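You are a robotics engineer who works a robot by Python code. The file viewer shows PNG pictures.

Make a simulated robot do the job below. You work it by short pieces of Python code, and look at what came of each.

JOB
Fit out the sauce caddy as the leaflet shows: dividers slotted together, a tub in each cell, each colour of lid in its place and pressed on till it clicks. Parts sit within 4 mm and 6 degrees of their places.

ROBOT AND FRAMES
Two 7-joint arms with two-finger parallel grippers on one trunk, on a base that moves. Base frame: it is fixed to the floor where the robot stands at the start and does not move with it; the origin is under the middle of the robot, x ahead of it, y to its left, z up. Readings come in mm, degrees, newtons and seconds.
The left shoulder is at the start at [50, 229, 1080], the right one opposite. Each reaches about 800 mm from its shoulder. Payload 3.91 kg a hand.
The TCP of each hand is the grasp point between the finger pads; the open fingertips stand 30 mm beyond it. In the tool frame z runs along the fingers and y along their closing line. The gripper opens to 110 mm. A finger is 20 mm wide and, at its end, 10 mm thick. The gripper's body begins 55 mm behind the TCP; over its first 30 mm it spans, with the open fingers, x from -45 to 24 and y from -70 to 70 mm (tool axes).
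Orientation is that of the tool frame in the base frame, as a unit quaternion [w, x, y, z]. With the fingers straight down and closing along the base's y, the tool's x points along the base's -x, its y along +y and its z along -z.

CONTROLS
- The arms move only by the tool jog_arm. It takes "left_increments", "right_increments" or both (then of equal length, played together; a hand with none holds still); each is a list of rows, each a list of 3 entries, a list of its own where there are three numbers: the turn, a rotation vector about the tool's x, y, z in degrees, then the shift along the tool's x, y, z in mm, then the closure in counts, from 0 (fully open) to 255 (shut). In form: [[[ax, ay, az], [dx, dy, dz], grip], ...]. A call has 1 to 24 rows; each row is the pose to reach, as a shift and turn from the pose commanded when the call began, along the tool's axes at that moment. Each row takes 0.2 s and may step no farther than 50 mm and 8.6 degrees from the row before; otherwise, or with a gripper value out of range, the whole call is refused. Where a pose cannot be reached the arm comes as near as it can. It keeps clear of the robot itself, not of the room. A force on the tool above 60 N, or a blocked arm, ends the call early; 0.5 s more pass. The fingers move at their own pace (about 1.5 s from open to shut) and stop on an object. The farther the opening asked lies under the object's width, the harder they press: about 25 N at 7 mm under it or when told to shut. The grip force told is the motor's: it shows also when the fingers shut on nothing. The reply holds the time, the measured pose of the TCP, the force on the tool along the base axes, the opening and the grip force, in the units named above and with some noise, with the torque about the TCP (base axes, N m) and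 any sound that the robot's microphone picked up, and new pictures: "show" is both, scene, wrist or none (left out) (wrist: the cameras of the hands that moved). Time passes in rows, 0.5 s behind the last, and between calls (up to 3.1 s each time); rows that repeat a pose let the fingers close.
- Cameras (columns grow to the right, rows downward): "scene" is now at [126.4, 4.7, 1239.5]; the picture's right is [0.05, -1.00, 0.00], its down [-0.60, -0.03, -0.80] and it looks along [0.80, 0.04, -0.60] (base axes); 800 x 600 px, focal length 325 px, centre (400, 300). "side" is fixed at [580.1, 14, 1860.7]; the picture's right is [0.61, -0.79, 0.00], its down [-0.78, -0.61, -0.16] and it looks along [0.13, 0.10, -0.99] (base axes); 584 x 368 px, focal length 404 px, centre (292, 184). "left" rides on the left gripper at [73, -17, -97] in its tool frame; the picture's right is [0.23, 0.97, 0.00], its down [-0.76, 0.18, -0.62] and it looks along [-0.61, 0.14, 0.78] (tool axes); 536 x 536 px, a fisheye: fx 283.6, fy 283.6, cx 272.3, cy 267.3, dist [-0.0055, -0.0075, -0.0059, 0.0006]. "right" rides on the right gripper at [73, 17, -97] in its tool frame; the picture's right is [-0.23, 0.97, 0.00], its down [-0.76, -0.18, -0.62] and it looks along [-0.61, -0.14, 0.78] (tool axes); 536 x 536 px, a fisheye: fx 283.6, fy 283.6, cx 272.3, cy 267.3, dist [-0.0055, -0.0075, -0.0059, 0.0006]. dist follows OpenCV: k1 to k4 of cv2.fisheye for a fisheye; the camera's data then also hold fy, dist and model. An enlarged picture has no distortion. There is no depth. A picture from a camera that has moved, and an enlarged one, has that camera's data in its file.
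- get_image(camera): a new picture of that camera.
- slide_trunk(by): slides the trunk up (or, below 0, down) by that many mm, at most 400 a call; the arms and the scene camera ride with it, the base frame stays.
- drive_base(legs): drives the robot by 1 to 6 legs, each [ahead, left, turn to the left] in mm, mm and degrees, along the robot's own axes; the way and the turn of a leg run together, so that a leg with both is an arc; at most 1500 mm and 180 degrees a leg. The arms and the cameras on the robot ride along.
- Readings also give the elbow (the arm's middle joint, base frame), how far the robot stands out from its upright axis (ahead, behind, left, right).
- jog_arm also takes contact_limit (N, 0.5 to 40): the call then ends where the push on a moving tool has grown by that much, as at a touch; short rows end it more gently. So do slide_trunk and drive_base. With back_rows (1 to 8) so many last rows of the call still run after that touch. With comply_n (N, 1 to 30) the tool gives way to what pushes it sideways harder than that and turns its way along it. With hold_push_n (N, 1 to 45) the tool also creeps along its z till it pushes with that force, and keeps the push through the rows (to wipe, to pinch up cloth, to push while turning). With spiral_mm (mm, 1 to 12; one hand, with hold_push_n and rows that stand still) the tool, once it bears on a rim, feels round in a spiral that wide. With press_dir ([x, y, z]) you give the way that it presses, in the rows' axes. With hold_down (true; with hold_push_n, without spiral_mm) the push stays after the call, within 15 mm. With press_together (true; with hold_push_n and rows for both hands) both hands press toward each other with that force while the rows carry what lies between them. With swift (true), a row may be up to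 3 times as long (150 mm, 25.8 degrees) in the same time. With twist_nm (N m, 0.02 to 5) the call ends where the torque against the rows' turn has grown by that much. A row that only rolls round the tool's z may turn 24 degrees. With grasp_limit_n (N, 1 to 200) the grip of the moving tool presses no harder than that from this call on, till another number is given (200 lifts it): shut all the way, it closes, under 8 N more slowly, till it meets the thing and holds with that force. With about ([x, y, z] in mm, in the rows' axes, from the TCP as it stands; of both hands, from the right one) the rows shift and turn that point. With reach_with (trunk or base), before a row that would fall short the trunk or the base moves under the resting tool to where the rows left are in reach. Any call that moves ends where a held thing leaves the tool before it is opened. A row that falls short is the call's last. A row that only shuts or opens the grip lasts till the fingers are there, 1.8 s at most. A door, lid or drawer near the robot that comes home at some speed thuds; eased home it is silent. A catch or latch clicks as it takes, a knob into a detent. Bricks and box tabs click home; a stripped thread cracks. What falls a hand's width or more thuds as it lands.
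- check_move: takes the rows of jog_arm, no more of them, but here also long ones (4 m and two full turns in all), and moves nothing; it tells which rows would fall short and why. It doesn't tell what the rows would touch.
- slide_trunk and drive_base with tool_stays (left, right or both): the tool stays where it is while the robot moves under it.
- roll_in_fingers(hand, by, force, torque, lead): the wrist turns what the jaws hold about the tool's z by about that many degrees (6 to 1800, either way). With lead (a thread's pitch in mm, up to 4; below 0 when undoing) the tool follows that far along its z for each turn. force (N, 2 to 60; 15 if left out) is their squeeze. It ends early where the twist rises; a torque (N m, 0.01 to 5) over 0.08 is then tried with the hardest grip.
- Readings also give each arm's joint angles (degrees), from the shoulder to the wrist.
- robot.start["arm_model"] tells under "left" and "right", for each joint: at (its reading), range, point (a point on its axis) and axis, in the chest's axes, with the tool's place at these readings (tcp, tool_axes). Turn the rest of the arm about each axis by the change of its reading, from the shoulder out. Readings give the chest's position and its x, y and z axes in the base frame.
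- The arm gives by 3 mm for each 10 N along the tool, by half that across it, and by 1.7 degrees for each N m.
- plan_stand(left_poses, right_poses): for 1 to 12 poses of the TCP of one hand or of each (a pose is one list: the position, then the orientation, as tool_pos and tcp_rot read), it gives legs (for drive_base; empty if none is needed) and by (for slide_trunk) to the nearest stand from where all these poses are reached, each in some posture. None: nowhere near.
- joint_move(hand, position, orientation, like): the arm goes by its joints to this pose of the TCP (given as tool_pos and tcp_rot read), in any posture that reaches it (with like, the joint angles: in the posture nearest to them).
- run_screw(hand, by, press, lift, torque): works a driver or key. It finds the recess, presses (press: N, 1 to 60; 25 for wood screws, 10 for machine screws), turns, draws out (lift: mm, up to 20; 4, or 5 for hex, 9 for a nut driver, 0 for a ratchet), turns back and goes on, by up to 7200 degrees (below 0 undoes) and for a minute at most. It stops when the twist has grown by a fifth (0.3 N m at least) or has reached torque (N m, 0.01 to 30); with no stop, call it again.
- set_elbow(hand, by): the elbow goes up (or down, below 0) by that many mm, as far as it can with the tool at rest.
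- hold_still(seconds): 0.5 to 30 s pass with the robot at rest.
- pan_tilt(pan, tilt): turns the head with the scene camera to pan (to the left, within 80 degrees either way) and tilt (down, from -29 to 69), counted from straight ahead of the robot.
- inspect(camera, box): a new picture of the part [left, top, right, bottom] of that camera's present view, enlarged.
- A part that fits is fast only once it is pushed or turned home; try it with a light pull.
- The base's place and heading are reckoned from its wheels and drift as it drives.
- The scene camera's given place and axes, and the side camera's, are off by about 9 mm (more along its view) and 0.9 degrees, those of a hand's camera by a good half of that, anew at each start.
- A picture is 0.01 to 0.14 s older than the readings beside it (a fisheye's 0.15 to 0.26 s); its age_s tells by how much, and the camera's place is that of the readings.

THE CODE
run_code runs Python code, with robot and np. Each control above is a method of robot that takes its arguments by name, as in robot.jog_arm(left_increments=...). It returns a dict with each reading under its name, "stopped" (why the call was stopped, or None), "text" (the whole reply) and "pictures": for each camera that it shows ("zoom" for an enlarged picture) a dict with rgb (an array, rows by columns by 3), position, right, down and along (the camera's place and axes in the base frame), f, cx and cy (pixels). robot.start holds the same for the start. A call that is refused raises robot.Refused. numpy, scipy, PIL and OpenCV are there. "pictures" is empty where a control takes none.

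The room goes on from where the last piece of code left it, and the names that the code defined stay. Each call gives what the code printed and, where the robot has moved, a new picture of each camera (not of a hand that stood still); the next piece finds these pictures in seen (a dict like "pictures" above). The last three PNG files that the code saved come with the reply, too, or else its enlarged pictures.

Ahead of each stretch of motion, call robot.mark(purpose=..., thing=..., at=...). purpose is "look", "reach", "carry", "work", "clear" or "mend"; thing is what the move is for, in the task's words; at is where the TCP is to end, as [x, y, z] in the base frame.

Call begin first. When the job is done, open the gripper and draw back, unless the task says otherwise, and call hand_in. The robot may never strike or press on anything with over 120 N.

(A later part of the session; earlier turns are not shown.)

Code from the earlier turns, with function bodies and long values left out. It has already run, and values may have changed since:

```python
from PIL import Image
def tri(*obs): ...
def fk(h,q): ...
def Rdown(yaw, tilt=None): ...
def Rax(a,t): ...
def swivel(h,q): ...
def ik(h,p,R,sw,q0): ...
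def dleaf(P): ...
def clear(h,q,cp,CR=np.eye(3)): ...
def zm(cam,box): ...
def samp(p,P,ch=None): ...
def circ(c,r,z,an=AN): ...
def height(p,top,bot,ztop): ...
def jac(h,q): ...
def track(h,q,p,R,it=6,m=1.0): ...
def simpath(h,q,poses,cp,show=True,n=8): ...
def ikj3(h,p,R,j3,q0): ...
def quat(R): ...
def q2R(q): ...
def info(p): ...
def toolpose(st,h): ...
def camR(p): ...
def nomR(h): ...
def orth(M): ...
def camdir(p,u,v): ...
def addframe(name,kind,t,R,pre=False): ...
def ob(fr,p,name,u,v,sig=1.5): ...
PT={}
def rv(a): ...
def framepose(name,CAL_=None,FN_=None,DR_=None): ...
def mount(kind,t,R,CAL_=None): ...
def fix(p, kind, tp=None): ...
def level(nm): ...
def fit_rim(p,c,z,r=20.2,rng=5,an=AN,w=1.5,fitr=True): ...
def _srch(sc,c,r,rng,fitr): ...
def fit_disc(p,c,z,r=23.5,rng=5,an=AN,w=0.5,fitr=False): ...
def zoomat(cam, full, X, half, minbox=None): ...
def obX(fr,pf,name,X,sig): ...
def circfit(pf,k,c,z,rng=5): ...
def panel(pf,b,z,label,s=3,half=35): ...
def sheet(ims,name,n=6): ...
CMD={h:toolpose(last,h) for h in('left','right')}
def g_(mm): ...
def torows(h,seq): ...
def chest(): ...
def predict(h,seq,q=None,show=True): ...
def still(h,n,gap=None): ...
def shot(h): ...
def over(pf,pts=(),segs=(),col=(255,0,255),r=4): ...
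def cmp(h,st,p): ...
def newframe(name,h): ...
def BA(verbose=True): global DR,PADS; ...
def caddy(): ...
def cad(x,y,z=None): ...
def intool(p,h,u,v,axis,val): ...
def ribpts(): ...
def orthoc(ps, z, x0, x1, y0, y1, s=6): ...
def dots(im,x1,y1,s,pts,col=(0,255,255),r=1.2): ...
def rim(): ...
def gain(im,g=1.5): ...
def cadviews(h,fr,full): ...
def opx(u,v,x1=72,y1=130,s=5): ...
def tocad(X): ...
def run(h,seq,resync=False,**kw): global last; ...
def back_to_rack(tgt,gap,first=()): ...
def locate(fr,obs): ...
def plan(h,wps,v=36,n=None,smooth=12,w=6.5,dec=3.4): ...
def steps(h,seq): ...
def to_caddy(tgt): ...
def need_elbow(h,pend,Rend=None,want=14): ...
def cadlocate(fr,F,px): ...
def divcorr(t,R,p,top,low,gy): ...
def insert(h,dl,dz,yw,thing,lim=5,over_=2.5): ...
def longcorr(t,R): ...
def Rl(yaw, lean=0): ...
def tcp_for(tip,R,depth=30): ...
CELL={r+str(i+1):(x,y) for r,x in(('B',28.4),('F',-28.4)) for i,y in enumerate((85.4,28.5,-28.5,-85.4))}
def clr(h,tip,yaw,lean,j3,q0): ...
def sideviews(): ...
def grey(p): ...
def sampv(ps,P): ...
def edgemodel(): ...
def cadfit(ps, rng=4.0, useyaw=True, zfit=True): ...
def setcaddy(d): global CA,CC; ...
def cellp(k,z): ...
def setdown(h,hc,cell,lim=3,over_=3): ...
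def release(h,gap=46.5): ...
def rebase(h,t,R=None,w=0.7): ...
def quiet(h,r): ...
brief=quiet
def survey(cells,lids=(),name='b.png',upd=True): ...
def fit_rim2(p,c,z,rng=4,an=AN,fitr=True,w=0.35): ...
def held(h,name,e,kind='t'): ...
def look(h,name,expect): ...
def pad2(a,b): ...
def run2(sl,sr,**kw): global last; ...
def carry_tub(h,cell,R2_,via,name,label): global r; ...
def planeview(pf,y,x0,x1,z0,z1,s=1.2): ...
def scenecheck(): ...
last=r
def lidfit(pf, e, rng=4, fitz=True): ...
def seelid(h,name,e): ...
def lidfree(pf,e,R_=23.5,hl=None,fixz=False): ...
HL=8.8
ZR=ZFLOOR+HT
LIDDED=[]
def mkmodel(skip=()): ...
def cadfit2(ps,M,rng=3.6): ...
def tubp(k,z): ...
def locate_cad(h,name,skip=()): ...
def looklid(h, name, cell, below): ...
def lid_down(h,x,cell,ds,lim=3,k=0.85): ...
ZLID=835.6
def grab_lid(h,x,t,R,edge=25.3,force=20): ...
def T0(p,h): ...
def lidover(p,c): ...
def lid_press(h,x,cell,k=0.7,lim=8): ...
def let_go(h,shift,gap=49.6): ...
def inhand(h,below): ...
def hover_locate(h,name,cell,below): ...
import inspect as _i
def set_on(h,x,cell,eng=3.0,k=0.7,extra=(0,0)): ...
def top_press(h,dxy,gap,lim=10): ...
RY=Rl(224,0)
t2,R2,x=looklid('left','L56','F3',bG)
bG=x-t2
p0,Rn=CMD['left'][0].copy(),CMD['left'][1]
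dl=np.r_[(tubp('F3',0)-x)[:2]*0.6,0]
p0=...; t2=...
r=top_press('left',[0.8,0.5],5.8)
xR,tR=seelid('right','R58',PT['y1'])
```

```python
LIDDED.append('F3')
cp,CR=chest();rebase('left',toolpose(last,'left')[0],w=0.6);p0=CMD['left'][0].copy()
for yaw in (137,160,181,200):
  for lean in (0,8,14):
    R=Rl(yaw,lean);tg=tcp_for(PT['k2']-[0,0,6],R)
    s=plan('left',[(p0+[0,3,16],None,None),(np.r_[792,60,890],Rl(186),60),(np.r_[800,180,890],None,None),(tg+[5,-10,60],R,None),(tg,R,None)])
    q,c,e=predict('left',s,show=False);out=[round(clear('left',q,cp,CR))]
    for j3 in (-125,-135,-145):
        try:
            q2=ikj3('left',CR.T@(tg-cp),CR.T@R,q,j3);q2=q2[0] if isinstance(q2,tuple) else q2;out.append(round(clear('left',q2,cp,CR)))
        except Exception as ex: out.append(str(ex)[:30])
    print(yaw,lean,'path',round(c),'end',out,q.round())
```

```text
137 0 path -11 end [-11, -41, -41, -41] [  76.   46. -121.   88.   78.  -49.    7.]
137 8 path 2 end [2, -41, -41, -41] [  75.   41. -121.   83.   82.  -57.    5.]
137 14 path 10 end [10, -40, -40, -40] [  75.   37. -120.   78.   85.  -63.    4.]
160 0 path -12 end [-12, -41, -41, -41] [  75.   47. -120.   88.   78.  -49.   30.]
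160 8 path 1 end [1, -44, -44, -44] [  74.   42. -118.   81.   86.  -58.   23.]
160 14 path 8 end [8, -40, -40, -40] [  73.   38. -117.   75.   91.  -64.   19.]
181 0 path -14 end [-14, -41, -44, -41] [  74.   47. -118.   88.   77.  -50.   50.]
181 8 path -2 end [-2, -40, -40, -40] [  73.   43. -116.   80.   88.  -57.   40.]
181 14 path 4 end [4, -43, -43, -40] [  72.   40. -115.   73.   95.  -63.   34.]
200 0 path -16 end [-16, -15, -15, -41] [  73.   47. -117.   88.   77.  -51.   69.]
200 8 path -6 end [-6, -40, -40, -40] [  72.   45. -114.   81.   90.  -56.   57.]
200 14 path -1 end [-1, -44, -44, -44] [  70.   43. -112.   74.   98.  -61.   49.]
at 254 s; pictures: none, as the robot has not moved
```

```python
for yaw in (125,137,160,181):
  for lean in (0,8,14,18):
    R=Rl(yaw,lean);tg=tcp_for(PT['k2']-[0,0,6],R)
    s=plan('left',[(p0+[0,3,16],None,None),(np.r_[792,60,890],Rl(186),60),(np.r_[800,180,890],None,None),(tg+[5,-10,60],R,None),(tg,R,None)])
    q,c,e=predict('left',s,show=False);out=[round(clear('left',q,cp,CR))]
    for j3 in (-110,-128,-135,-145):
        q2,er=ikj3('left',CR.T@(tg-cp),CR.T@R,j3,q);out.append((round(clear('left',q2,cp,CR)),round(er,1),round((CR@fk('left',q2)[2][3]+cp)[2])))
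    tf=tcp_for(tubp('F1',ZLID-6),R);q3,er=track('left',q,CR.T@(tf-cp),CR.T@R,it=30)
    print(yaw,lean,'path',round(c),'end',out,'elbow',round((CR@fk('left',q)[2][3]+cp)[2]),'F1',round(clear('left',q3,cp,CR)))
q=np.array(last['right_joint angles'])
for yaw in(137,160):
  for lean in (0,8):
    R=Rl(yaw,lean);qq=q.copy();cs=[]
    for y in (-200,-100,0,75,150,220,294):
        tg=tcp_for([791,y,783 if y>200 else 830],R);qq,er=track('right',qq,CR.T@(tg-cp),CR.T@R,it=30);cs.append((round(clear('right',qq,cp,CR)),round(er)))
    print('right',yaw,lean,cs,qq.round())
```

```text
125 0 path -10 end [-10, (-24, np.float64(0.0), 1183), (-4, np.float64(0.0), 1217), (4, np.float64(0.0), 1230), (14, np.float64(0.0), 1250)] elbow 1205 F1 30
125 8 path 2 end [2, (-13, np.float64(0.0), 1177), (9, np.float64(0.0), 1213), (18, np.float64(0.0), 1227), (28, np.float64(0.0), 1247)] elbow 1201 F1 38
125 14 path 9 end [9, (-8, np.float64(0.0), 1172), (17, np.float64(0.0), 1208), (25, np.float64(0.0), 1222), (36, np.float64(0.0), 1242)] elbow 1196 F1 41
125 18 path 13 end [13, (-5, np.float64(0.0), 1168), (21, np.float64(0.0), 1204), (29, np.float64(0.0), 1218), (40, np.float64(0.0), 1237)] elbow 1193 F1 41
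137 0 path -11 end [-11, (-24, np.float64(0.0), 1183), (-4, np.float64(0.0), 1217), (4, np.float64(0.0), 1230), (14, np.float64(0.0), 1250)] elbow 1204 F1 29
137 8 path 2 end [2, (-12, np.float64(0.0), 1178), (12, np.float64(0.0), 1213), (20, np.float64(0.0), 1227), (30, np.float64(0.0), 1246)] elbow 1198 F1 39
137 14 path 10 end [10, (-5, np.float64(0.0), 1173), (20, np.float64(0.0), 1208), (29, np.float64(0.0), 1222), (39, np.float64(0.0), 1240)] elbow 1193 F1 43
137 18 path 13 end [13, (-2, np.float64(0.0), 1168), (24, np.float64(0.0), 1203), (33, np.float64(0.0), 1217), (44, np.float64(0.0), 1234)] elbow 1188 F1 43
160 0 path -12 end [-12, (-24, np.float64(0.0), 1183), (-4, np.float64(0.0), 1217), (4, np.float64(0.0), 1230), (14, np.float64(0.0), 1250)] elbow 1201 F1 22
160 8 path 1 end [1, (-10, np.float64(0.0), 1179), (13, np.float64(0.0), 1213), (22, np.float64(0.0), 1227), (32, np.float64(0.0), 1245)] elbow 1194 F1 36
160 14 path 8 end [8, (-2, np.float64(0.0), 1174), (23, np.float64(0.0), 1208), (31, np.float64(0.0), 1221), (42, np.float64(0.0), 1238)] elbow 1187 F1 44
160 18 path 11 end [11, (2, np.float64(0.0), 1170), (27, np.float64(0.0), 1202), (36, np.float64(0.0), 1215), (47, np.float64(0.0), 1231)] elbow 1182 F1 44
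181 0 path -14 end [-14, (-24, np.float64(0.0), 1183), (-4, np.float64(0.0), 1217), (4, np.float64(0.0), 1230), (14, np.float64(0.0), 1250)] elbow 1198 F1 23
181 8 path -2 end [-2, (-10, np.float64(0.0), 1180), (13, np.float64(0.0), 1214), (21, np.float64(0.0), 1227), (32, np.float64(0.0), 1245)] elbow 1191 F1 39
181 14 path 4 end [4, (-2, np.float64(0.0), 1176), (22, np.float64(0.0), 1208), (30, np.float64(0.0), 1220), (41, np.float64(0.0), 1237)] elbow 1184 F1 42
181 18 path 7 end [7, (1, np.float64(0.0), 1172), (26, np.float64(0.0), 1203), (34, np.float64(0.0), 1214), (45, np.float64(0.0), 1229)] elbow 1178 F1 43
right 137 0 [(103, 0), (59, 0), (40, 0), (15, 0), (-8, 0), (-44, 185), (-23, 222)] [  49.  -18.  -81.   75. -124.   93.  -67.]
right 137 8 [(120, 0), (70, 0), (63, 0), (34, 0), (4, 0), (-44, 153), (13, 322)] [  69.  -22. -146.   17.  -57.   62.  -56.]
right 160 0 [(110, 0), (40, 0), (37, 0), (17, 0), (-3, 0), (-6, 70), (-37, 307)] [  67.  -22. -112.   57.  -67.   73.  -34.]
right 160 8 [(123, 0), (56, 0), (51, 0), (35, 0), (6, 0), (8, 163), (1, 309)] [  68.  -22. -146.   21.  -56.   66.  -79.]
at 254 s; pictures: none, as the robot has not moved
```

```python
RK=Rl(137,10);tgK=tcp_for(PT['k2']-[0,0,5.5],RK);p0=CMD['left'][0].copy();print(tgK)
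def lowclr(h,seq,j3=-108):
    q=np.array(last[h+'_joint angles']);out=[]
    for p,R,g in seq:
        q,er=ikj3(h,CR.T@(p-cp),CR.T@R,j3,q);out.append(round(clear(h,q,cp,CR)))
    print('low elbow',out)
sl=plan('left',[(p0+[0,2,16],None,None),(np.r_[792,15,889],Rl(192,1),None),(np.r_[795,85,889],Rl(176,4),60),(np.r_[805,190,888],Rl(152,8),None),(tgK+[3,-10,66],RK,None),(tgK+[0,0,60],RK,None)],smooth=10,n=15)
print(np.round([tocad(s[0])+[0,0,818.6] for s in sl],0).tolist(),[s[2] for s in sl],steps('left',sl));predict('left',sl);lowclr('left',sl)
print([round(float(np.degrees(np.arctan2(s[1][1,0],s[1][0,0]))%360)) for s in sl])
```

```text
[794.65 290.26 812.68]
[[-28.0, -28.0, 876.0], [-27.0, -11.0, 885.0], [-27.0, 12.0, 888.0], [-26.0, 36.0, 889.0], [-24.0, 63.0, 889.0], [-22.0, 89.0, 889.0], [-19.0, 115.0, 889.0], [-16.0, 142.0, 889.0], [-13.0, 168.0, 888.0], [-10.0, 195.0, 888.0], [-11.0, 226.0, 885.0], [-13.0, 260.0, 882.0], [-15.0, 287.0, 878.0], [-17.0, 299.0, 874.0], [-17.0, 301.0, 873.0]] [216, 216, 216, 116, 116, 116, 116, 116, 116, 116, 116, 116, 116, 116, 116] (np.float64(33.7), np.float64(6.1))
predict: clear [33, 39, 28, 25, 25, 26, 29, 32, 36, 41, 43, 43, 38, 33, 32] err 0.0 q [  82.   45. -118.   91.   84.  -67.    6.] sw 21
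low elbow [33, 39, 28, 25, 25, 26, 29, 32, 36, 41, 39, 33, 27, 22, 21]
[206, 202, 196, 190, 184, 178, 172, 166, 160, 154, 148, 142, 138, 137, 137]
at 254 s; pictures: none, as the robot has not moved
```

```python
rel=xR-tR;zdown=0.5*(-rel[2])+0.5*(last['right_tool_pos'][2]-789.2)
want=np.array([0,0,23.3]);pr=CMD['right'][0].copy();d=np.r_[rel[:2],want[2]-zdown];print(d)
sr=still('right',3)+plan('right',[(pr+d,RY,None)],n=4)+[(pr+d,RY,g_(60))]+[(pr+d,RY,255)]*7
robot.mark(purpose='reach',thing='yellow lid (right hand) and black lid (left hand)',at=(pr+d).tolist())
r=run2(sl,sr,grasp_limit_n=20)
xy=inhand('right',-want);inY=RY.T@xy
survey(['F1','F4'],['B1','B2','B3','B4','F2','F3'])
```

```text
[  1.08  -1.22 -11.99]
left t 257.0 pos [794.2 291.  873.2] off [-0.45  0.74  0.52] F [-0.6, 0.1, -0.3] gap 59.6 0.1 j3 -117.3 clr 32 chest z 1271.2 
   > stops so far: 1
right t 257.0 pos [ 654.6 -197.   811.4] off [ 0.26 -0.09 -3.22] F [0.6, 0.7, -1.3] gap 46.7 19.4 j3 -119.9 clr 81 chest z 1271.2 
   > stops so far: 1
in hand (base axes) [ -0.21   0.11 -23.02] in tool [ 0.07  0.22 23.02] score 1.41
caddy shift [-0.08  0.15  0.11 -0.04] 0.45
caddy [818.79 -10.58 818.57] 1.2615628274026414
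F1 off its cell by [-1.05  0.72] score 15.9
F4 off its cell by [-0.45 -0.07] score 15.8
B1 off its cell by [-0.42  1.58] score 10.8
B2 off its cell by [0.51 2.62] score 7.6
B3 off its cell by [-0.78  0.19] score 8.8
B4 off its cell by [ 0.51 -1.57] score 5.8
F2 off its cell by [-0.3   1.24] score 8.8
F3 off its cell by [-0.28 -1.14] score 8.0
at 257 s; pictures: scene, right, left, side, c.png, b.png
```

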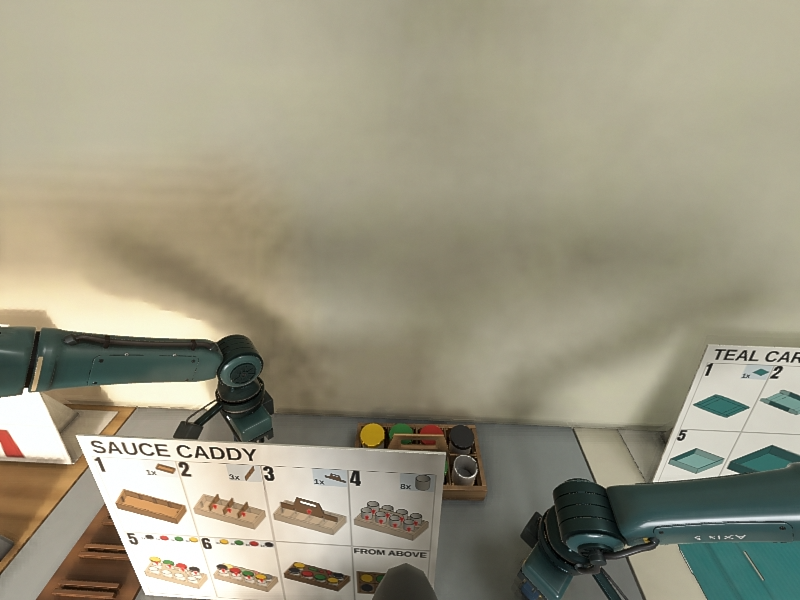

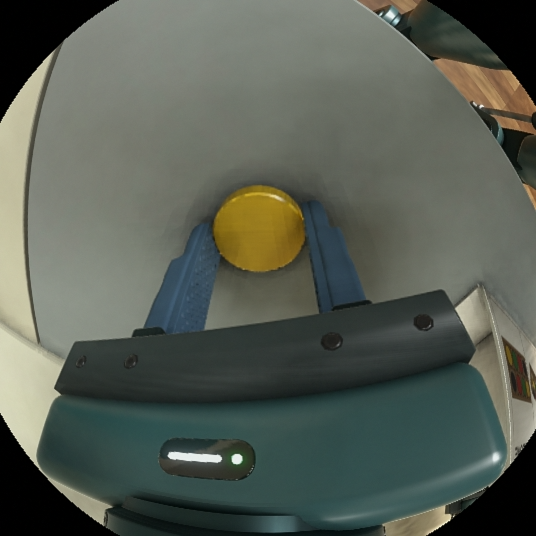

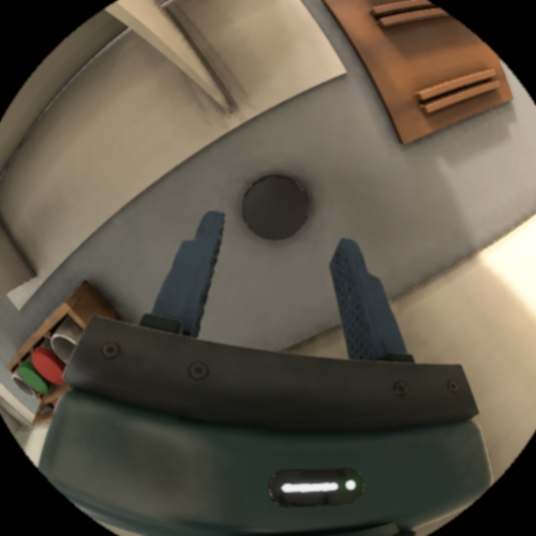

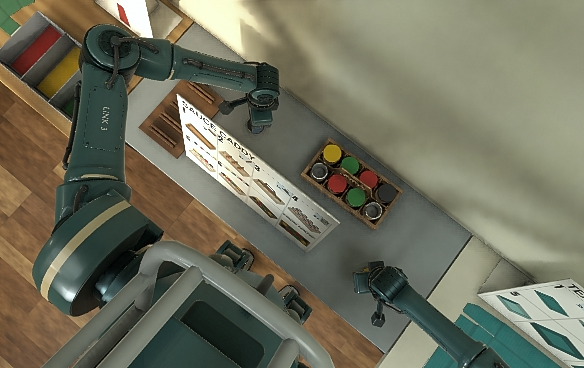

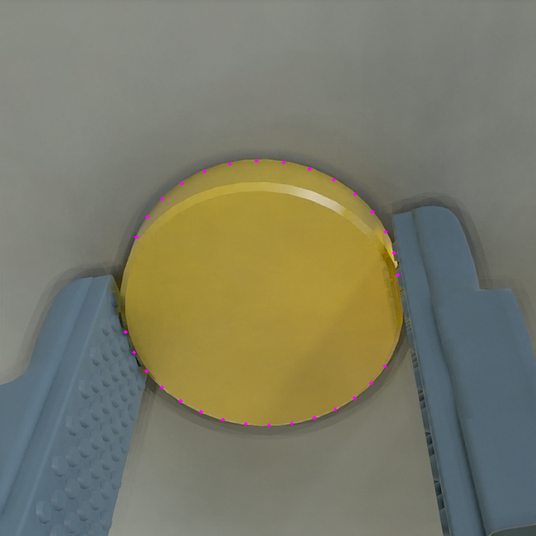

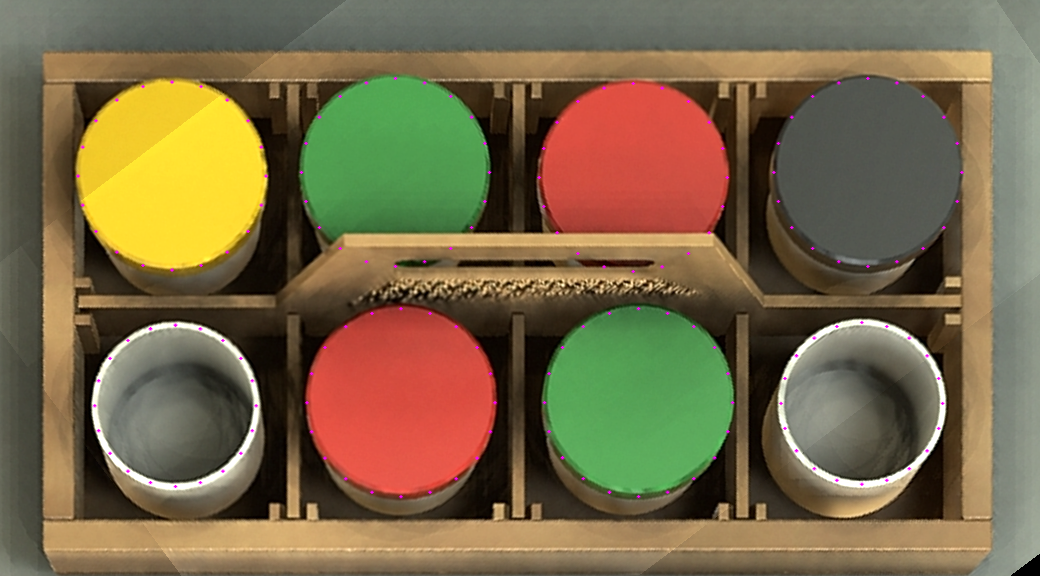

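```python
rebase('right',toolpose(last,'right')[0],w=0.6)
bY=RY@inY;hovY=tubp('F4',ZR+6+HL)-bY;p0=CMD['right'][0].copy()
sr=plan('right',[(p0+[4,3,42],None,None),(np.r_[715,-150,884],None,None),(hovY+[-14,-11,14],None,None),(hovY,None,None)],smooth=12,n=10)
print(np.round([tocad(s[0])+[0,0,818.6] for s in sr],0).tolist(),steps('right',sr));q,c,e=predict('right',sr)
if c>14 and e<1:
    robot.mark(purpose='carry',thing='yellow lid to the right front tub',at=hovY.tolist())
    r=run('right',sr+[sr[-1]])
    t2,R2,x=looklid('right','R59','F4',bY)
```

```text
[[-167.0, -182.0, 822.0], [-164.0, -179.0, 846.0], [-148.0, -168.0, 863.0], [-126.0, -152.0, 874.0], [-104.0, -136.0, 883.0], [-80.0, -120.0, 884.0], [-56.0, -104.0, 884.0], [-38.0, -92.0, 878.0], [-30.0, -87.0, 872.0], [-29.0, -86.0, 871.0]] (np.float64(29.0), np.float64(0.0))
predict: clear [81, 78, 66, 53, 50, 63, 60, 65, 71, 72] err 0.0 q [  75.   27. -109.   93. -106.   65. -153.] sw 9
right t 259.3 pos [790.5 -96.8 869.8] off [-1.53 -0.03 -0.82] F [0.3, -0.6, -0.3] gap 46.7 19.7 j3 -108.4 clr 72 chest z 1271.2 
   > stops so far: 1
caddy fit [-0.32 -0.41  0.22  0.26] 0.2 | tool [790.86 -96.21 869.77] tool-cmd [-1.18  0.56 -0.85] tilt off [-0.19  0.17 -0.25]
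lid edge [790.71 -96.19 846.74] in tool [-0.01  0.13 23.03] score 1.41 | off the tub [-1.12  0.47] bottom above rim 5.1
at 259 s; pictures: scene, right, side, a.png
```

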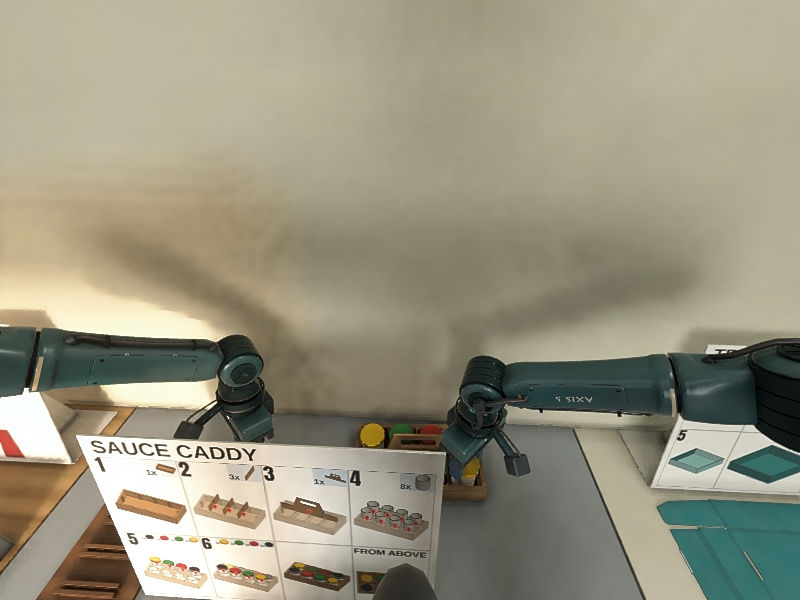

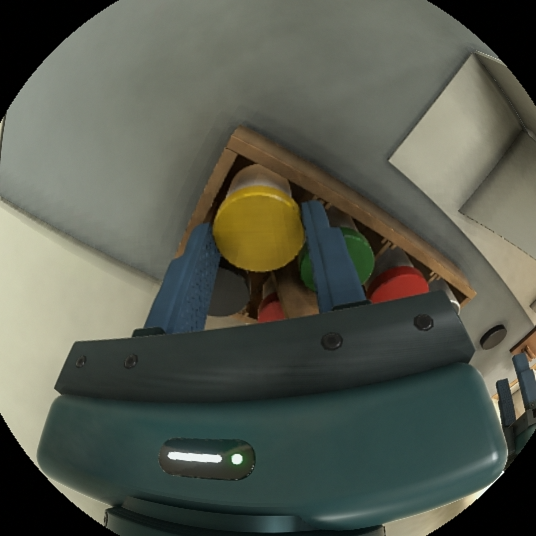

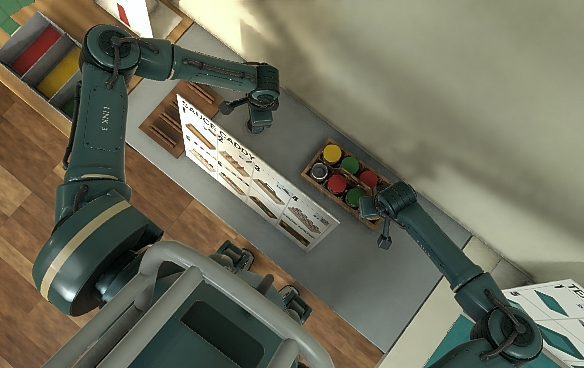

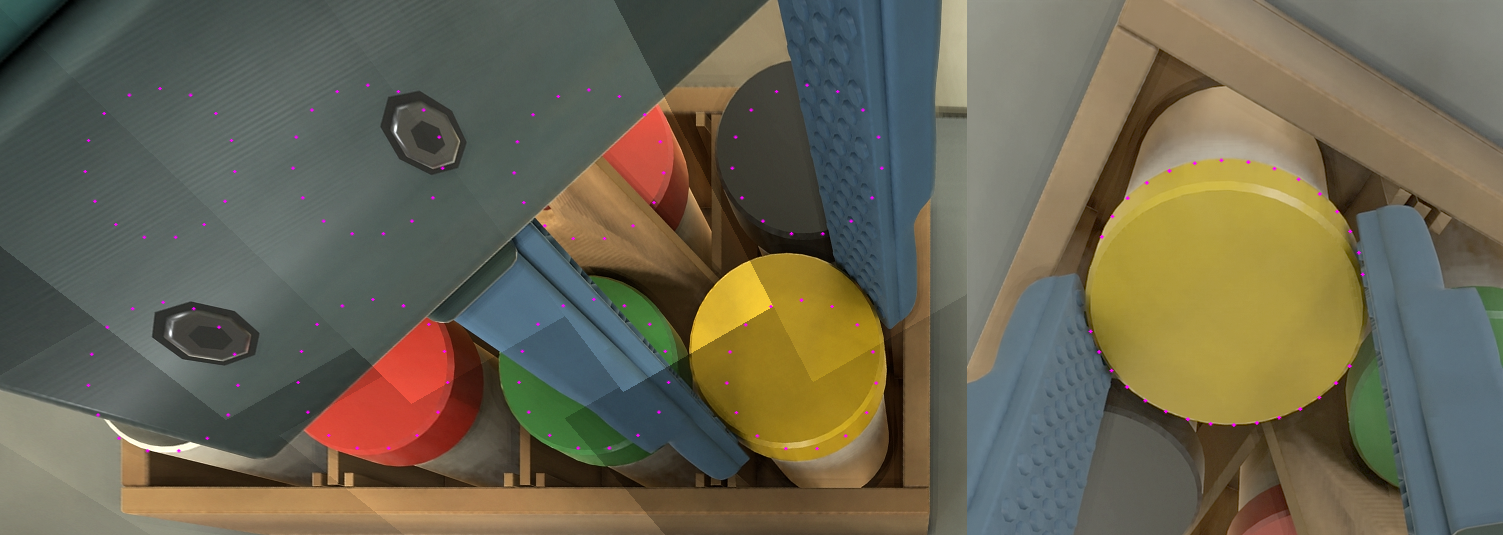

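```python
r=lid_press('right',x,'F4',k=0.85)
t2,R2,x=looklid('right','R60','F4',bY);print('off cell',tocad(x)[:2]-CELL['F4'],'edge z',x[2])
```

```text
right t 260.8 pos [793.6 -96.6 864.5] off [ 0.62  0.57 10.01] F [1.0, 0.0, 0.3] gap 46.7 19.1 j3 -108.5 clr 74 chest z 1271.1 STOP stopped in row 5 (right hand): the force on the tool changed by as much as was asked; the 
   > stops so far: 1
   cmd now [792.98 -97.17 864.5 ] row 3
tool went 1.0 past the rim; snap False
caddy fit [-0.17 -0.68  0.12  0.03] 0.19 | tool [793.14 -95.64 864.05] tool-cmd [ 0.16  1.53 -0.45] tilt off [-0.18  0.15 -0.03]
lid edge [793.43 -95.68 839.53] in tool [-0.28 -0.21 24.52] score 1.4 | off the tub [1.6  0.98] bottom above rim -2.1
off cell [1.17 0.88] edge z 839.5300473629843
at 261 s; pictures: scene, right, side, a.png
```

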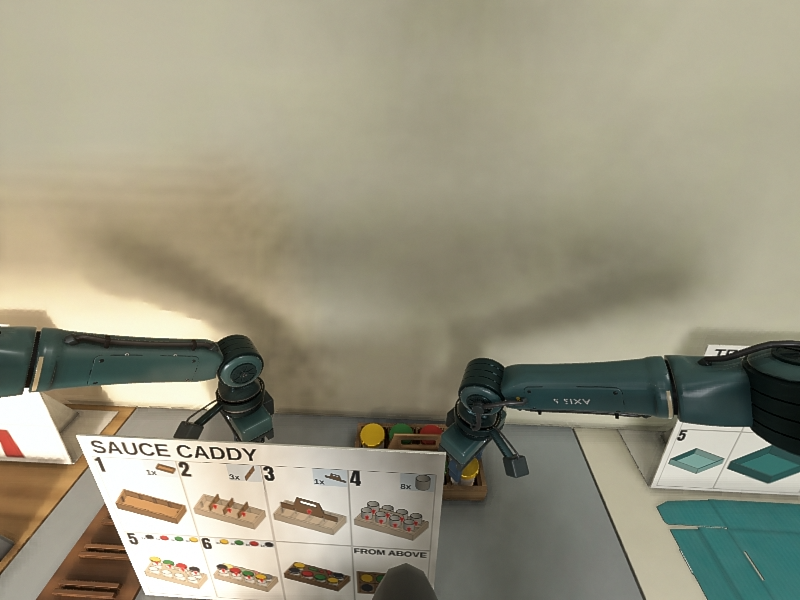

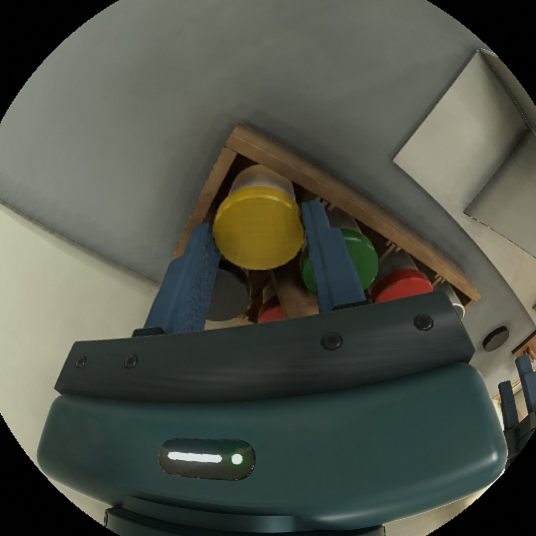

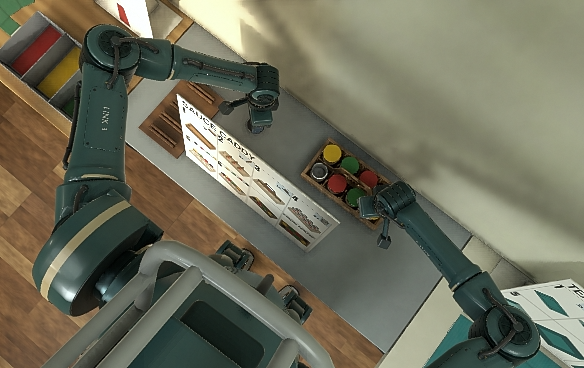

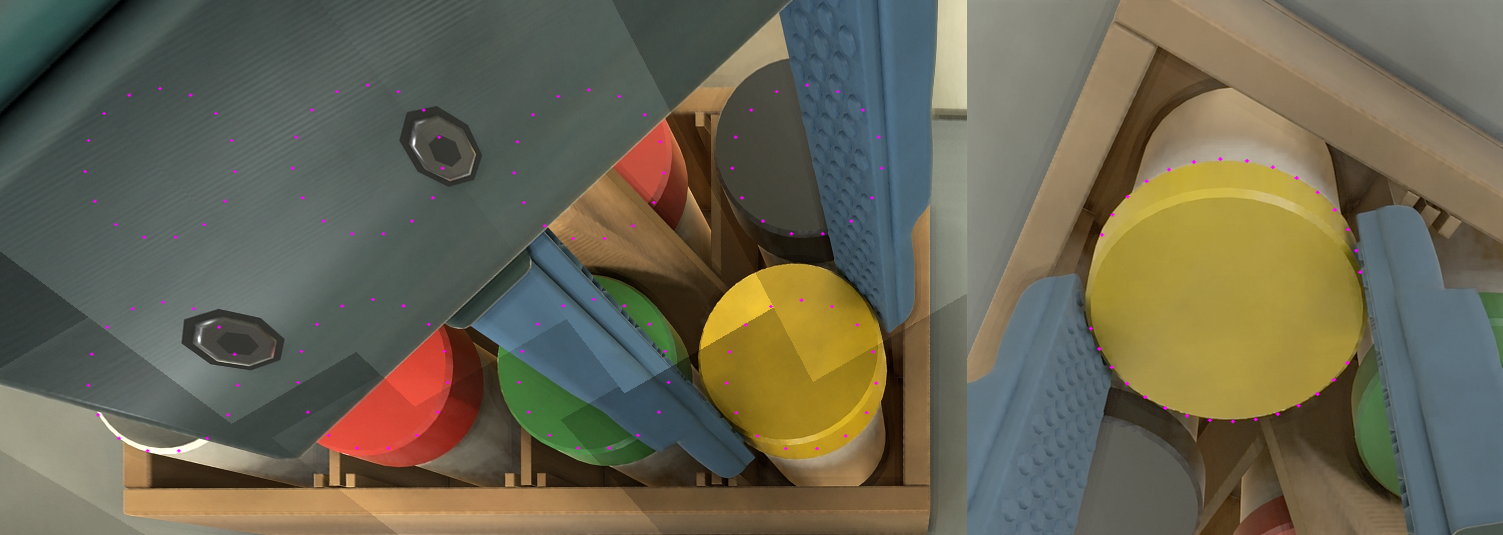

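```python
robot.mark(purpose='mend',thing='yellow lid: centre it on its tub',at=(t2+[-1.7,-1.2,1]).tolist())
p0,Rn=CMD['right'][0].copy(),CMD['right'][1];dl=np.array([-1.7,-1.2,1.0])
r=run('right',[(p0+[-0.2,-0.15,1.0],Rn,255),(p0+dl*[.7,.7,1],Rn,255),(p0+dl,Rn,255),(p0+dl,Rn,255)])
t2,R2,x=looklid('right','R61','F4',bY)
SV=sideviews();Image.fromarray(gain(orthoc(SV,ZLID,-72,72,-130,130,4),1.3)).save('b.png')
```

```text
right t 261.7 pos [790.7 -97.5 866. ] off [-0.58  0.87  0.5 ] F [0.4, 0.0, 0.9] gap 46.7 19.3 j3 -108.5 clr 72 chest z 1271.2 
   > stops so far: 1
caddy fit [-0.91 -0.68  0.47  0.25] 0.19 | tool [791.13 -96.42 865.65] tool-cmd [-0.15  1.95  0.15] tilt off [-0.2   0.14 -0.21]
lid edge [791.43 -96.47 841.19] in tool [-0.28 -0.23 24.46] score 1.4 | off the tub [-0.4   0.19] bottom above rim -0.4
at 262 s; pictures: scene, side, a.png, b.png
```

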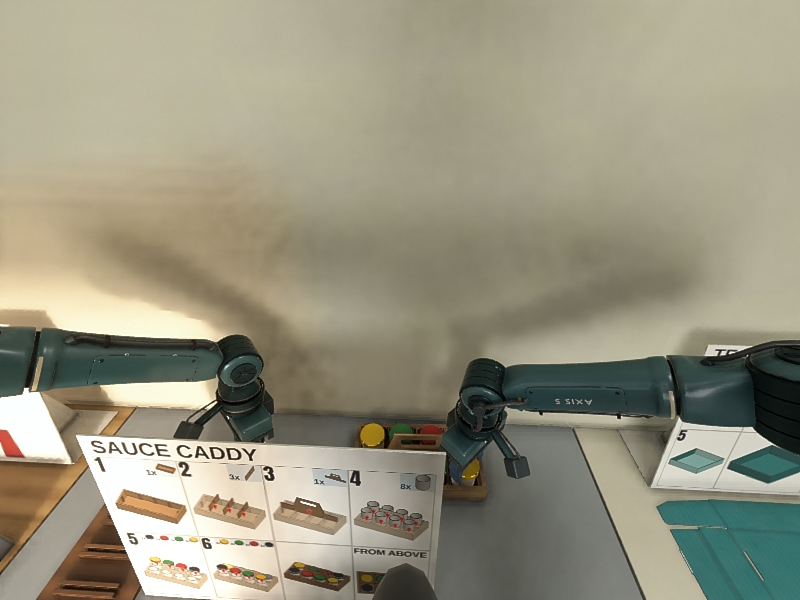

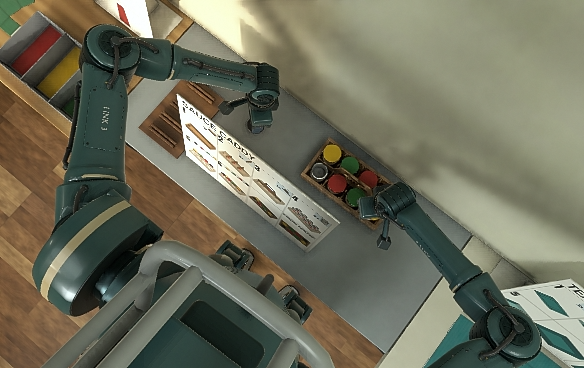

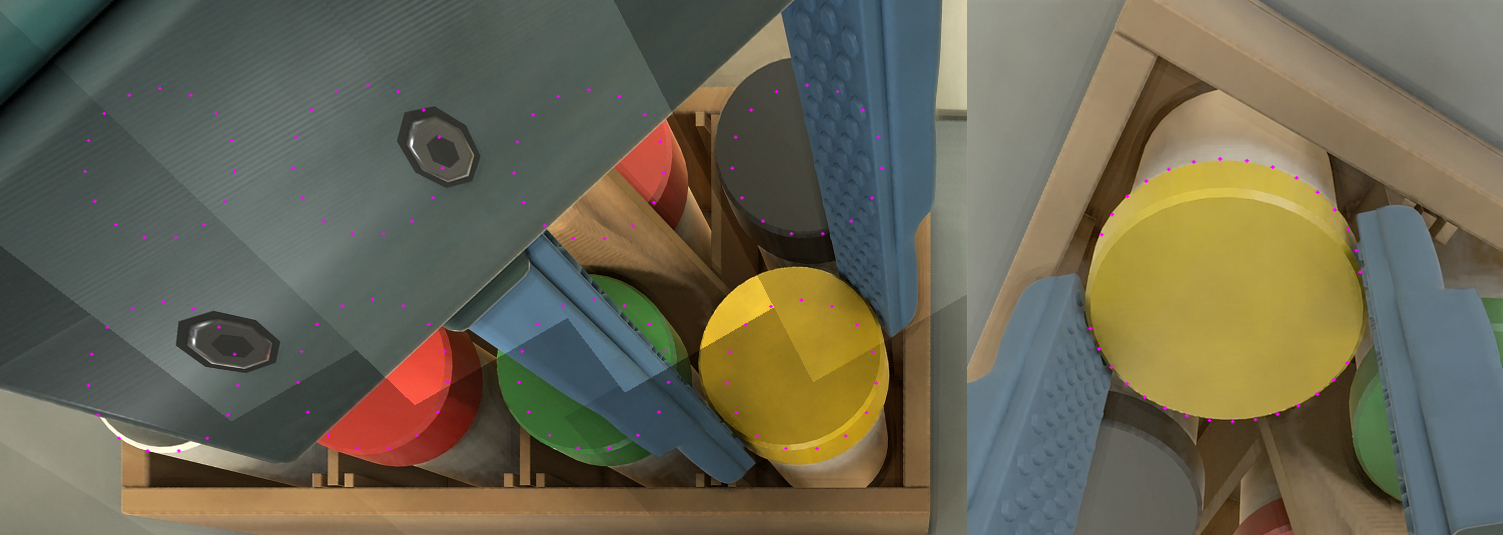

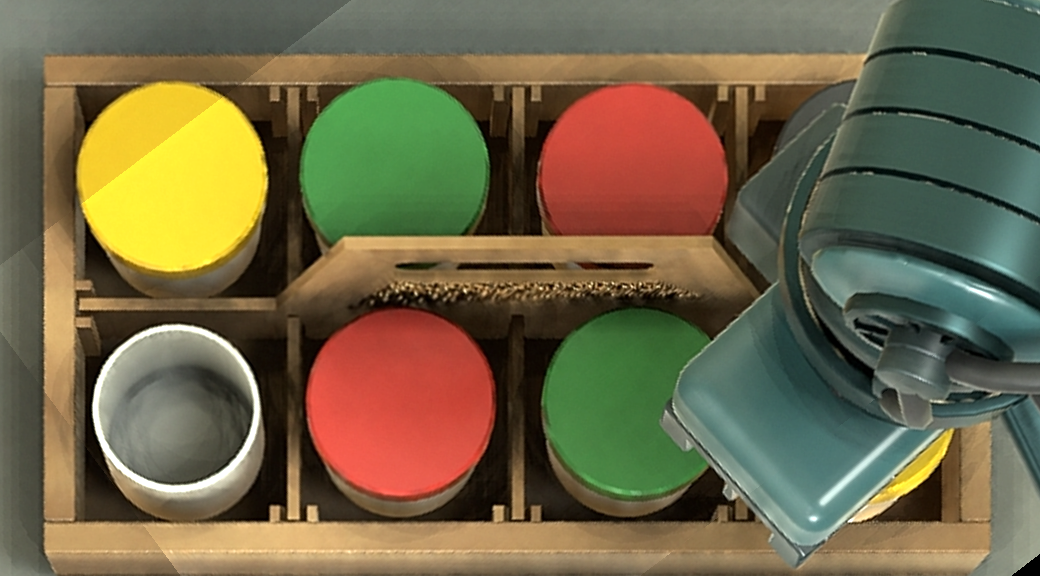

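```python
p0,Rn=CMD['right'][0].copy(),CMD['right'][1];dl=np.array([-0.2,-0.3,0])
robot.mark(purpose='work',thing='yellow lid: press on till it clicks',at=(t2+[0,0,-7]).tolist())
r=run('right',[(p0+dl+[0,0,-d],Rn,255) for d in (1.5,3.5,5.5,7.3,9,10.5,12,13)],contact_limit=9);print('snap' in r['text'])
t2,R2,x=looklid('right','R62','F4',bY);print('off cell',tocad(x)[:2]-CELL['F4'],'edge z',x[2])
```

```text
right t 263.6 pos [789.1 -96.8 860. ] off [-1.98  1.87  7.5 ] F [0.3, 0.2, 1.9] gap 46.7 19.4 j3 -108.8 clr 73 chest z 1271.1 STOP stopped in row 7 (right hand): the force on the tool changed by as much as was asked; the 
   > heard: snap
   > stops so far: 1
   cmd now [791.08 -98.67 860.  ] row 3
True
caddy fit [-0.63  0.01  0.   -0.06] 0.18 | tool [790.33 -97.18 859.52] tool-cmd [-0.76  1.49 -0.48] tilt off [ 0.14 -0.03  0.04]
lid edge [790.18 -97.24 836.36] in tool [ 0.2   0.02 23.15] score 1.41 | off the tub [-1.64 -0.58] bottom above rim -5.2
off cell [-2.11 -0.62] edge z 836.3625824255848
at 264 s; pictures: scene, right, side, a.png
```

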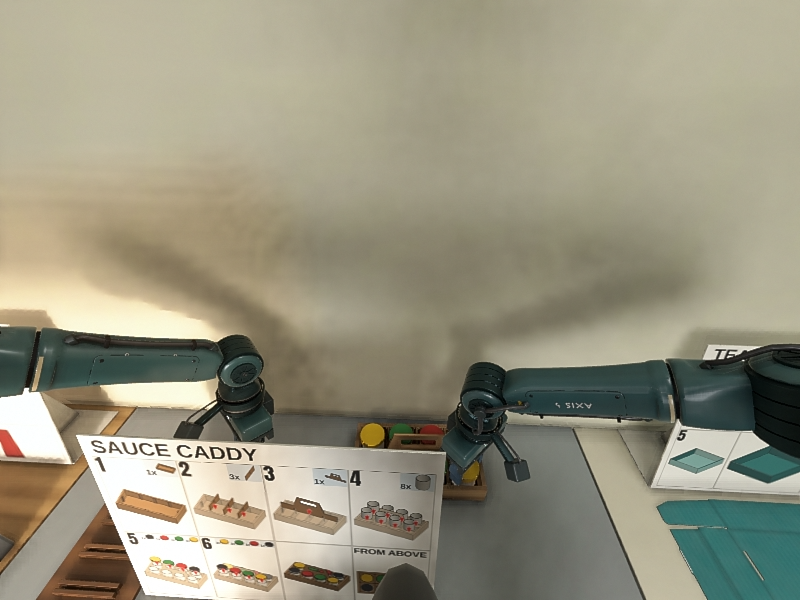

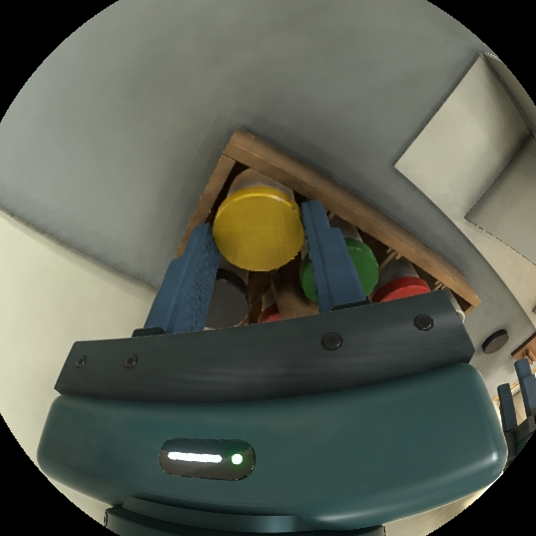

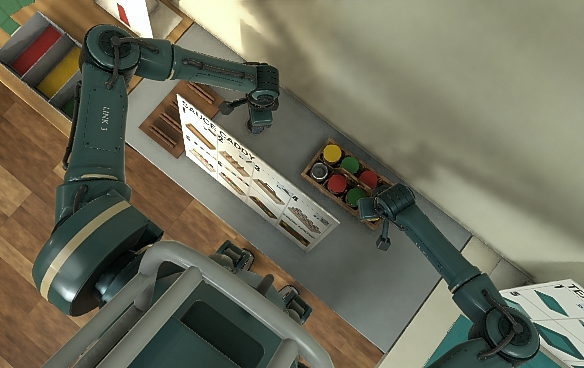

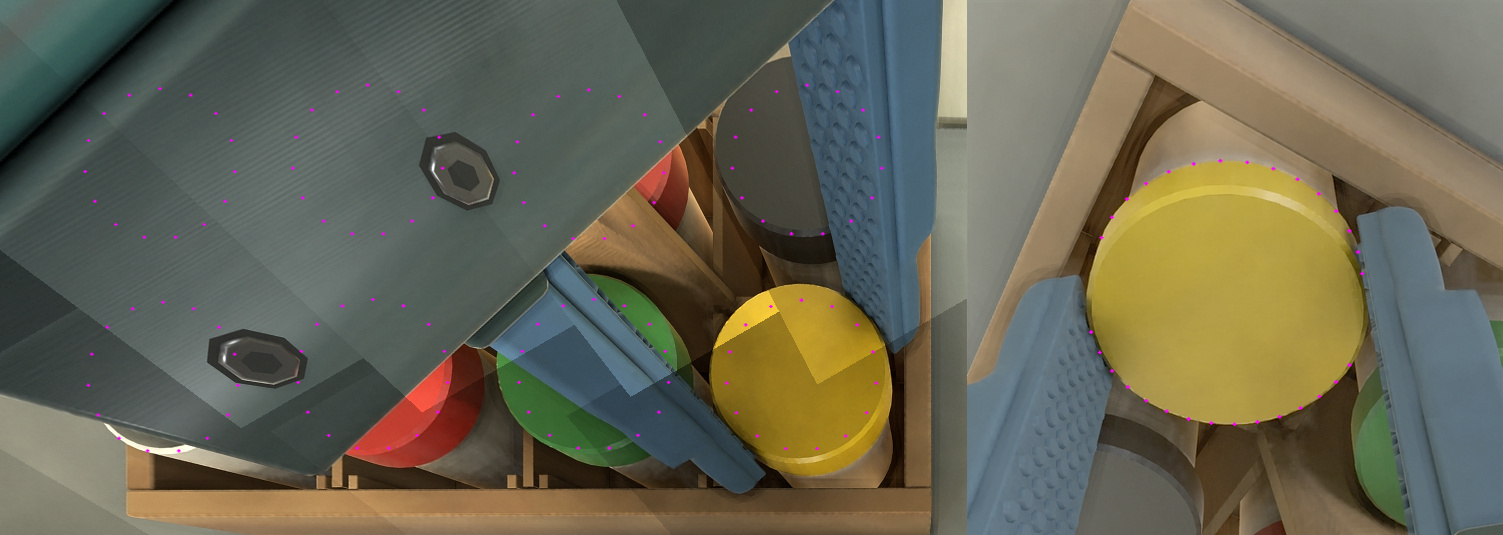

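```python
LIDDED.append('F4')
p0,Rn=CMD['right'][0].copy(),CMD['right'][1];p1=p0+[1.6,0.4,0.2]
rest=np.array([745,-265,950.])
robot.mark(purpose='clear',thing='yellow lid: let go and draw back',at=rest.tolist())
r=run('right',[(p1+[0,0,.3],Rn,255),(p1,Rn,255),(p1,Rn,g_(52))])
sr=plan('right',[(p1+[0,0,34],None,None),(p1+[-8,-50,68],None,75),(rest,Rl(205),None)],smooth=10,n=9)
sr=[(p,R,(g_(52) if i<3 else g)) for i,(p,R,g) in enumerate(sr)]
print(np.round([tocad(s[0])+[0,0,818.6] for s in sr],0).tolist(),steps('right',sr));q,c,e=predict('right',sr)
if c>14 and e<1: r=run('right',sr)
survey(['F1'],['B1','B2','B3','B4','F2','F3','F4'])
q=np.array(last['left_joint angles']);cp,CR=chest();print(q,last['left_elbow'])
for j3 in(-128,-135,-142,-150):
    q2,er=ikj3('left',CR.T@(CMD['left'][0]-cp),CR.T@RK,j3,q);print(j3,'elbow z',round((CR@fk('left',q2)[2][3]+cp)[2]),end=' ');predict('left',plan('left',[(tgK,RK,None)],n=5),q2)
```

```text
right t 264.7 pos [791.7 -97.8 859.9] off [-0.98  0.47 -0.3 ] F [-0.3, 0.6, 0.0] gap 51.7 0.0 j3 -108.8 clr 74 chest z 1271.2 
   > stops so far: 1
[[-28.0, -87.0, 871.0], [-29.0, -94.0, 897.0], [-34.0, -120.0, 917.0], [-42.0, -150.0, 930.0], [-53.0, -181.0, 936.0], [-65.0, -212.0, 942.0], [-74.0, -238.0, 947.0], [-79.0, -250.0, 950.0], [-79.0, -253.0, 950.0]] (np.float64(33.8), np.float64(5.1))
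predict: clear [73, 69, 80, 99, 112, 132, 152, 163, 165] err 0.0 q [  84.   62. -108.  115. -103.   70. -150.] sw 11
right t 266.8 pos [ 741.6 -262.4  949.5] off [-3.4  2.6 -0.5] F [-0.7, -0.4, 0.2] gap 74.9 0.0 j3 -106.8 clr 163 chest z 1271.2 
   > stops so far: 1
caddy shift [-0.01 -0.06  0.12  0.05] 0.44
caddy [818.82 -10.76 818.57] 1.3103566089574359
F1 off its cell by [-1.01  0.97] score 15.9
B1 off its cell by [-0.33  1.78] score 10.9
B2 off its cell by [0.59 2.79] score 7.6
B3 off its cell by [-0.86  0.35] score 8.7
B4 off its cell by [ 0.5  -1.33] score 5.6
F2 off its cell by [-0.3   1.41] score 8.7
F3 off its cell by [-0.35 -0.94] score 7.8
F4 off its cell by [-1.88 -1.28] score 11.5
[  81.2   44.8 -117.3   90.6   83.3  -67.3    6.6] [644.0, 445.0, 1227.0]
-128 elbow z 1250 predict: clear [39, 30, 21, 16, 15] err 0.0 q [  80.   37. -128.   82.   88.  -55.    5.] sw 32
-135 elbow z 1266 predict: clear [46, 37, 28, 24, 23] err 0.0 q [  83.   35. -135.   82.   93.  -51.    5.] sw 38
-142 elbow z 1282 predict: clear [47, 43, 35, 31, 31] err 0.0 q [  86.   32. -142.   82.   98.  -47.    5.] sw 44
-150 elbow z 1294 predict: clear [47, 47, 40, 36, 35] err 0.0 q [  89.   29. -146.   82.  102.  -44.    4.] sw 49
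at 267 s; pictures: scene, right, side, b.png
```

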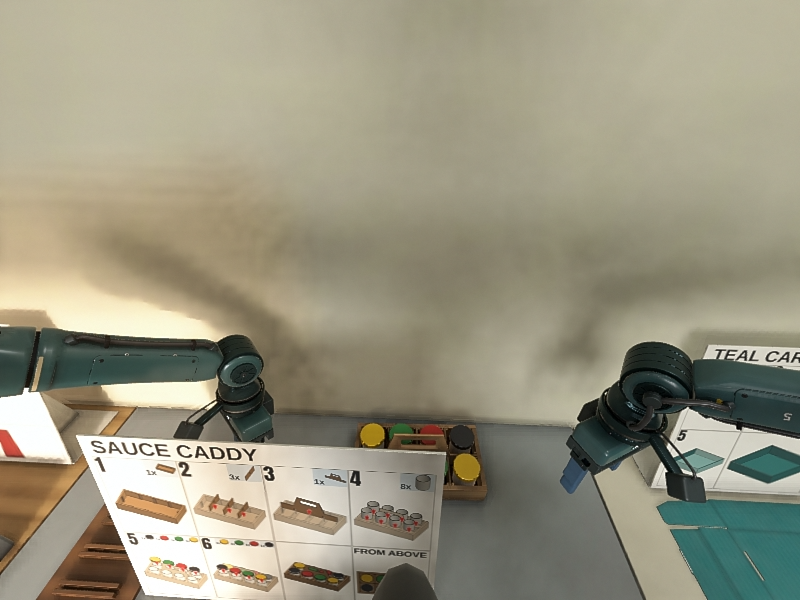

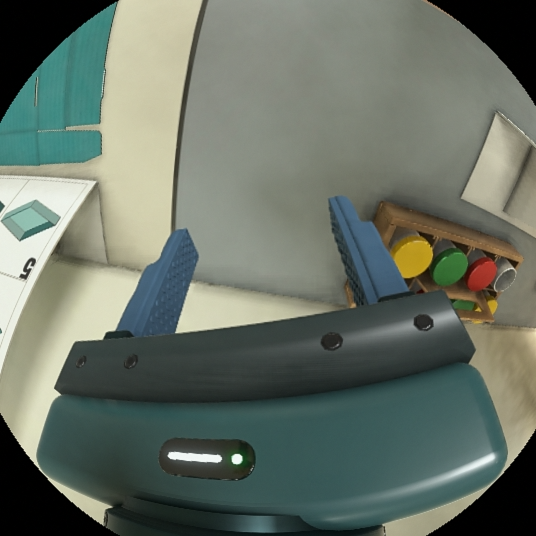

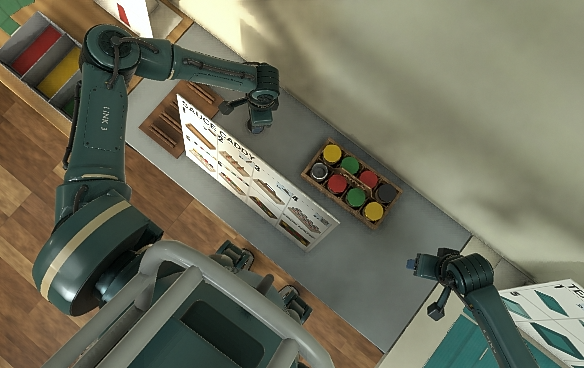

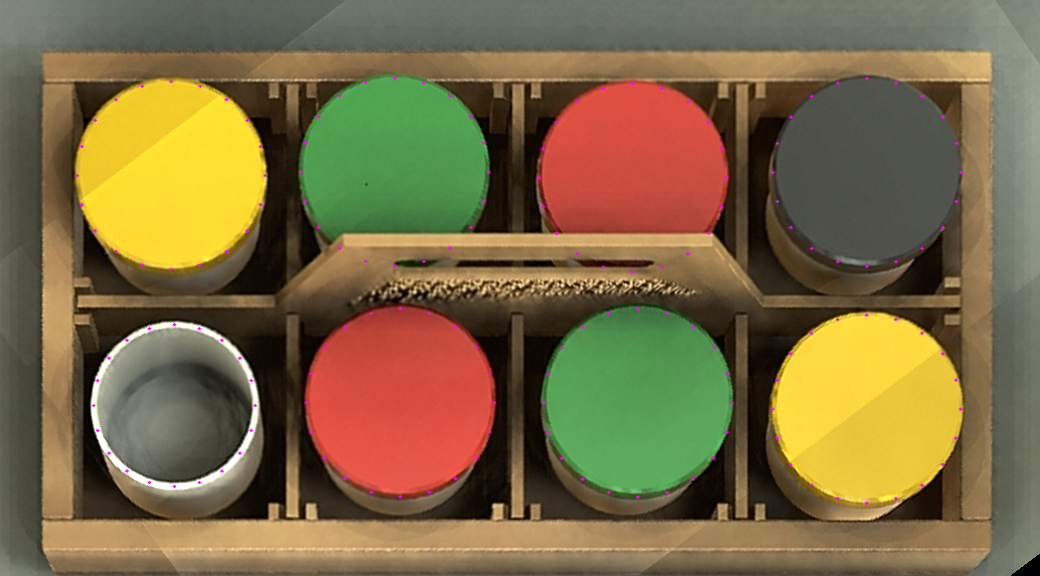

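```python
robot.mark(purpose='reach',thing='black lid for the left front tub',at=tgK.tolist())
r=robot.set_elbow(hand='left',by=62);last=r;brief('left',r);print(r['left_elbow'])
rebase('left',toolpose(last,'left')[0],w=0.6)
sl=plan('left',[(tgK+[0,0,14],RK,None)],n=5);q,c,e=predict('left',sl)
if c>20:
    r=run('left',sl+[sl[-1]])
    xL,tL=seelid('left','L63',PT['k2'])
```

```text
left t 268.1 pos [794.2 290.9 873. ] off [-0.45  0.64  0.32] F [-0.4, -0.9, 0.1] gap 59.6 0.0 j3 -143.6 clr 44 chest z 1273.2 
   > stops so far: 1
[677.7, 402.7, 1286.4]
predict: clear [46, 47, 41, 38, 38] err 0.0 q [  89.   31. -143.   84.   99.  -47.    5.] sw 45
left t 269.5 pos [792.9 290.7 826.8] off [-1.75  0.44  0.12] F [0.1, 0.1, 0.1] gap 59.6 0.0 j3 -131.8 clr 25 chest z 1271.6 
   > stops so far: 1
lid at [787.02 295.28 793.72] vs expected [-3.82  1.46  5.08] score 1.29 | tool [792.61 291.1  826.94] tool-cmd [-2.04  0.84  0.26]
at 269 s; pictures: scene, left, side, c.png
```

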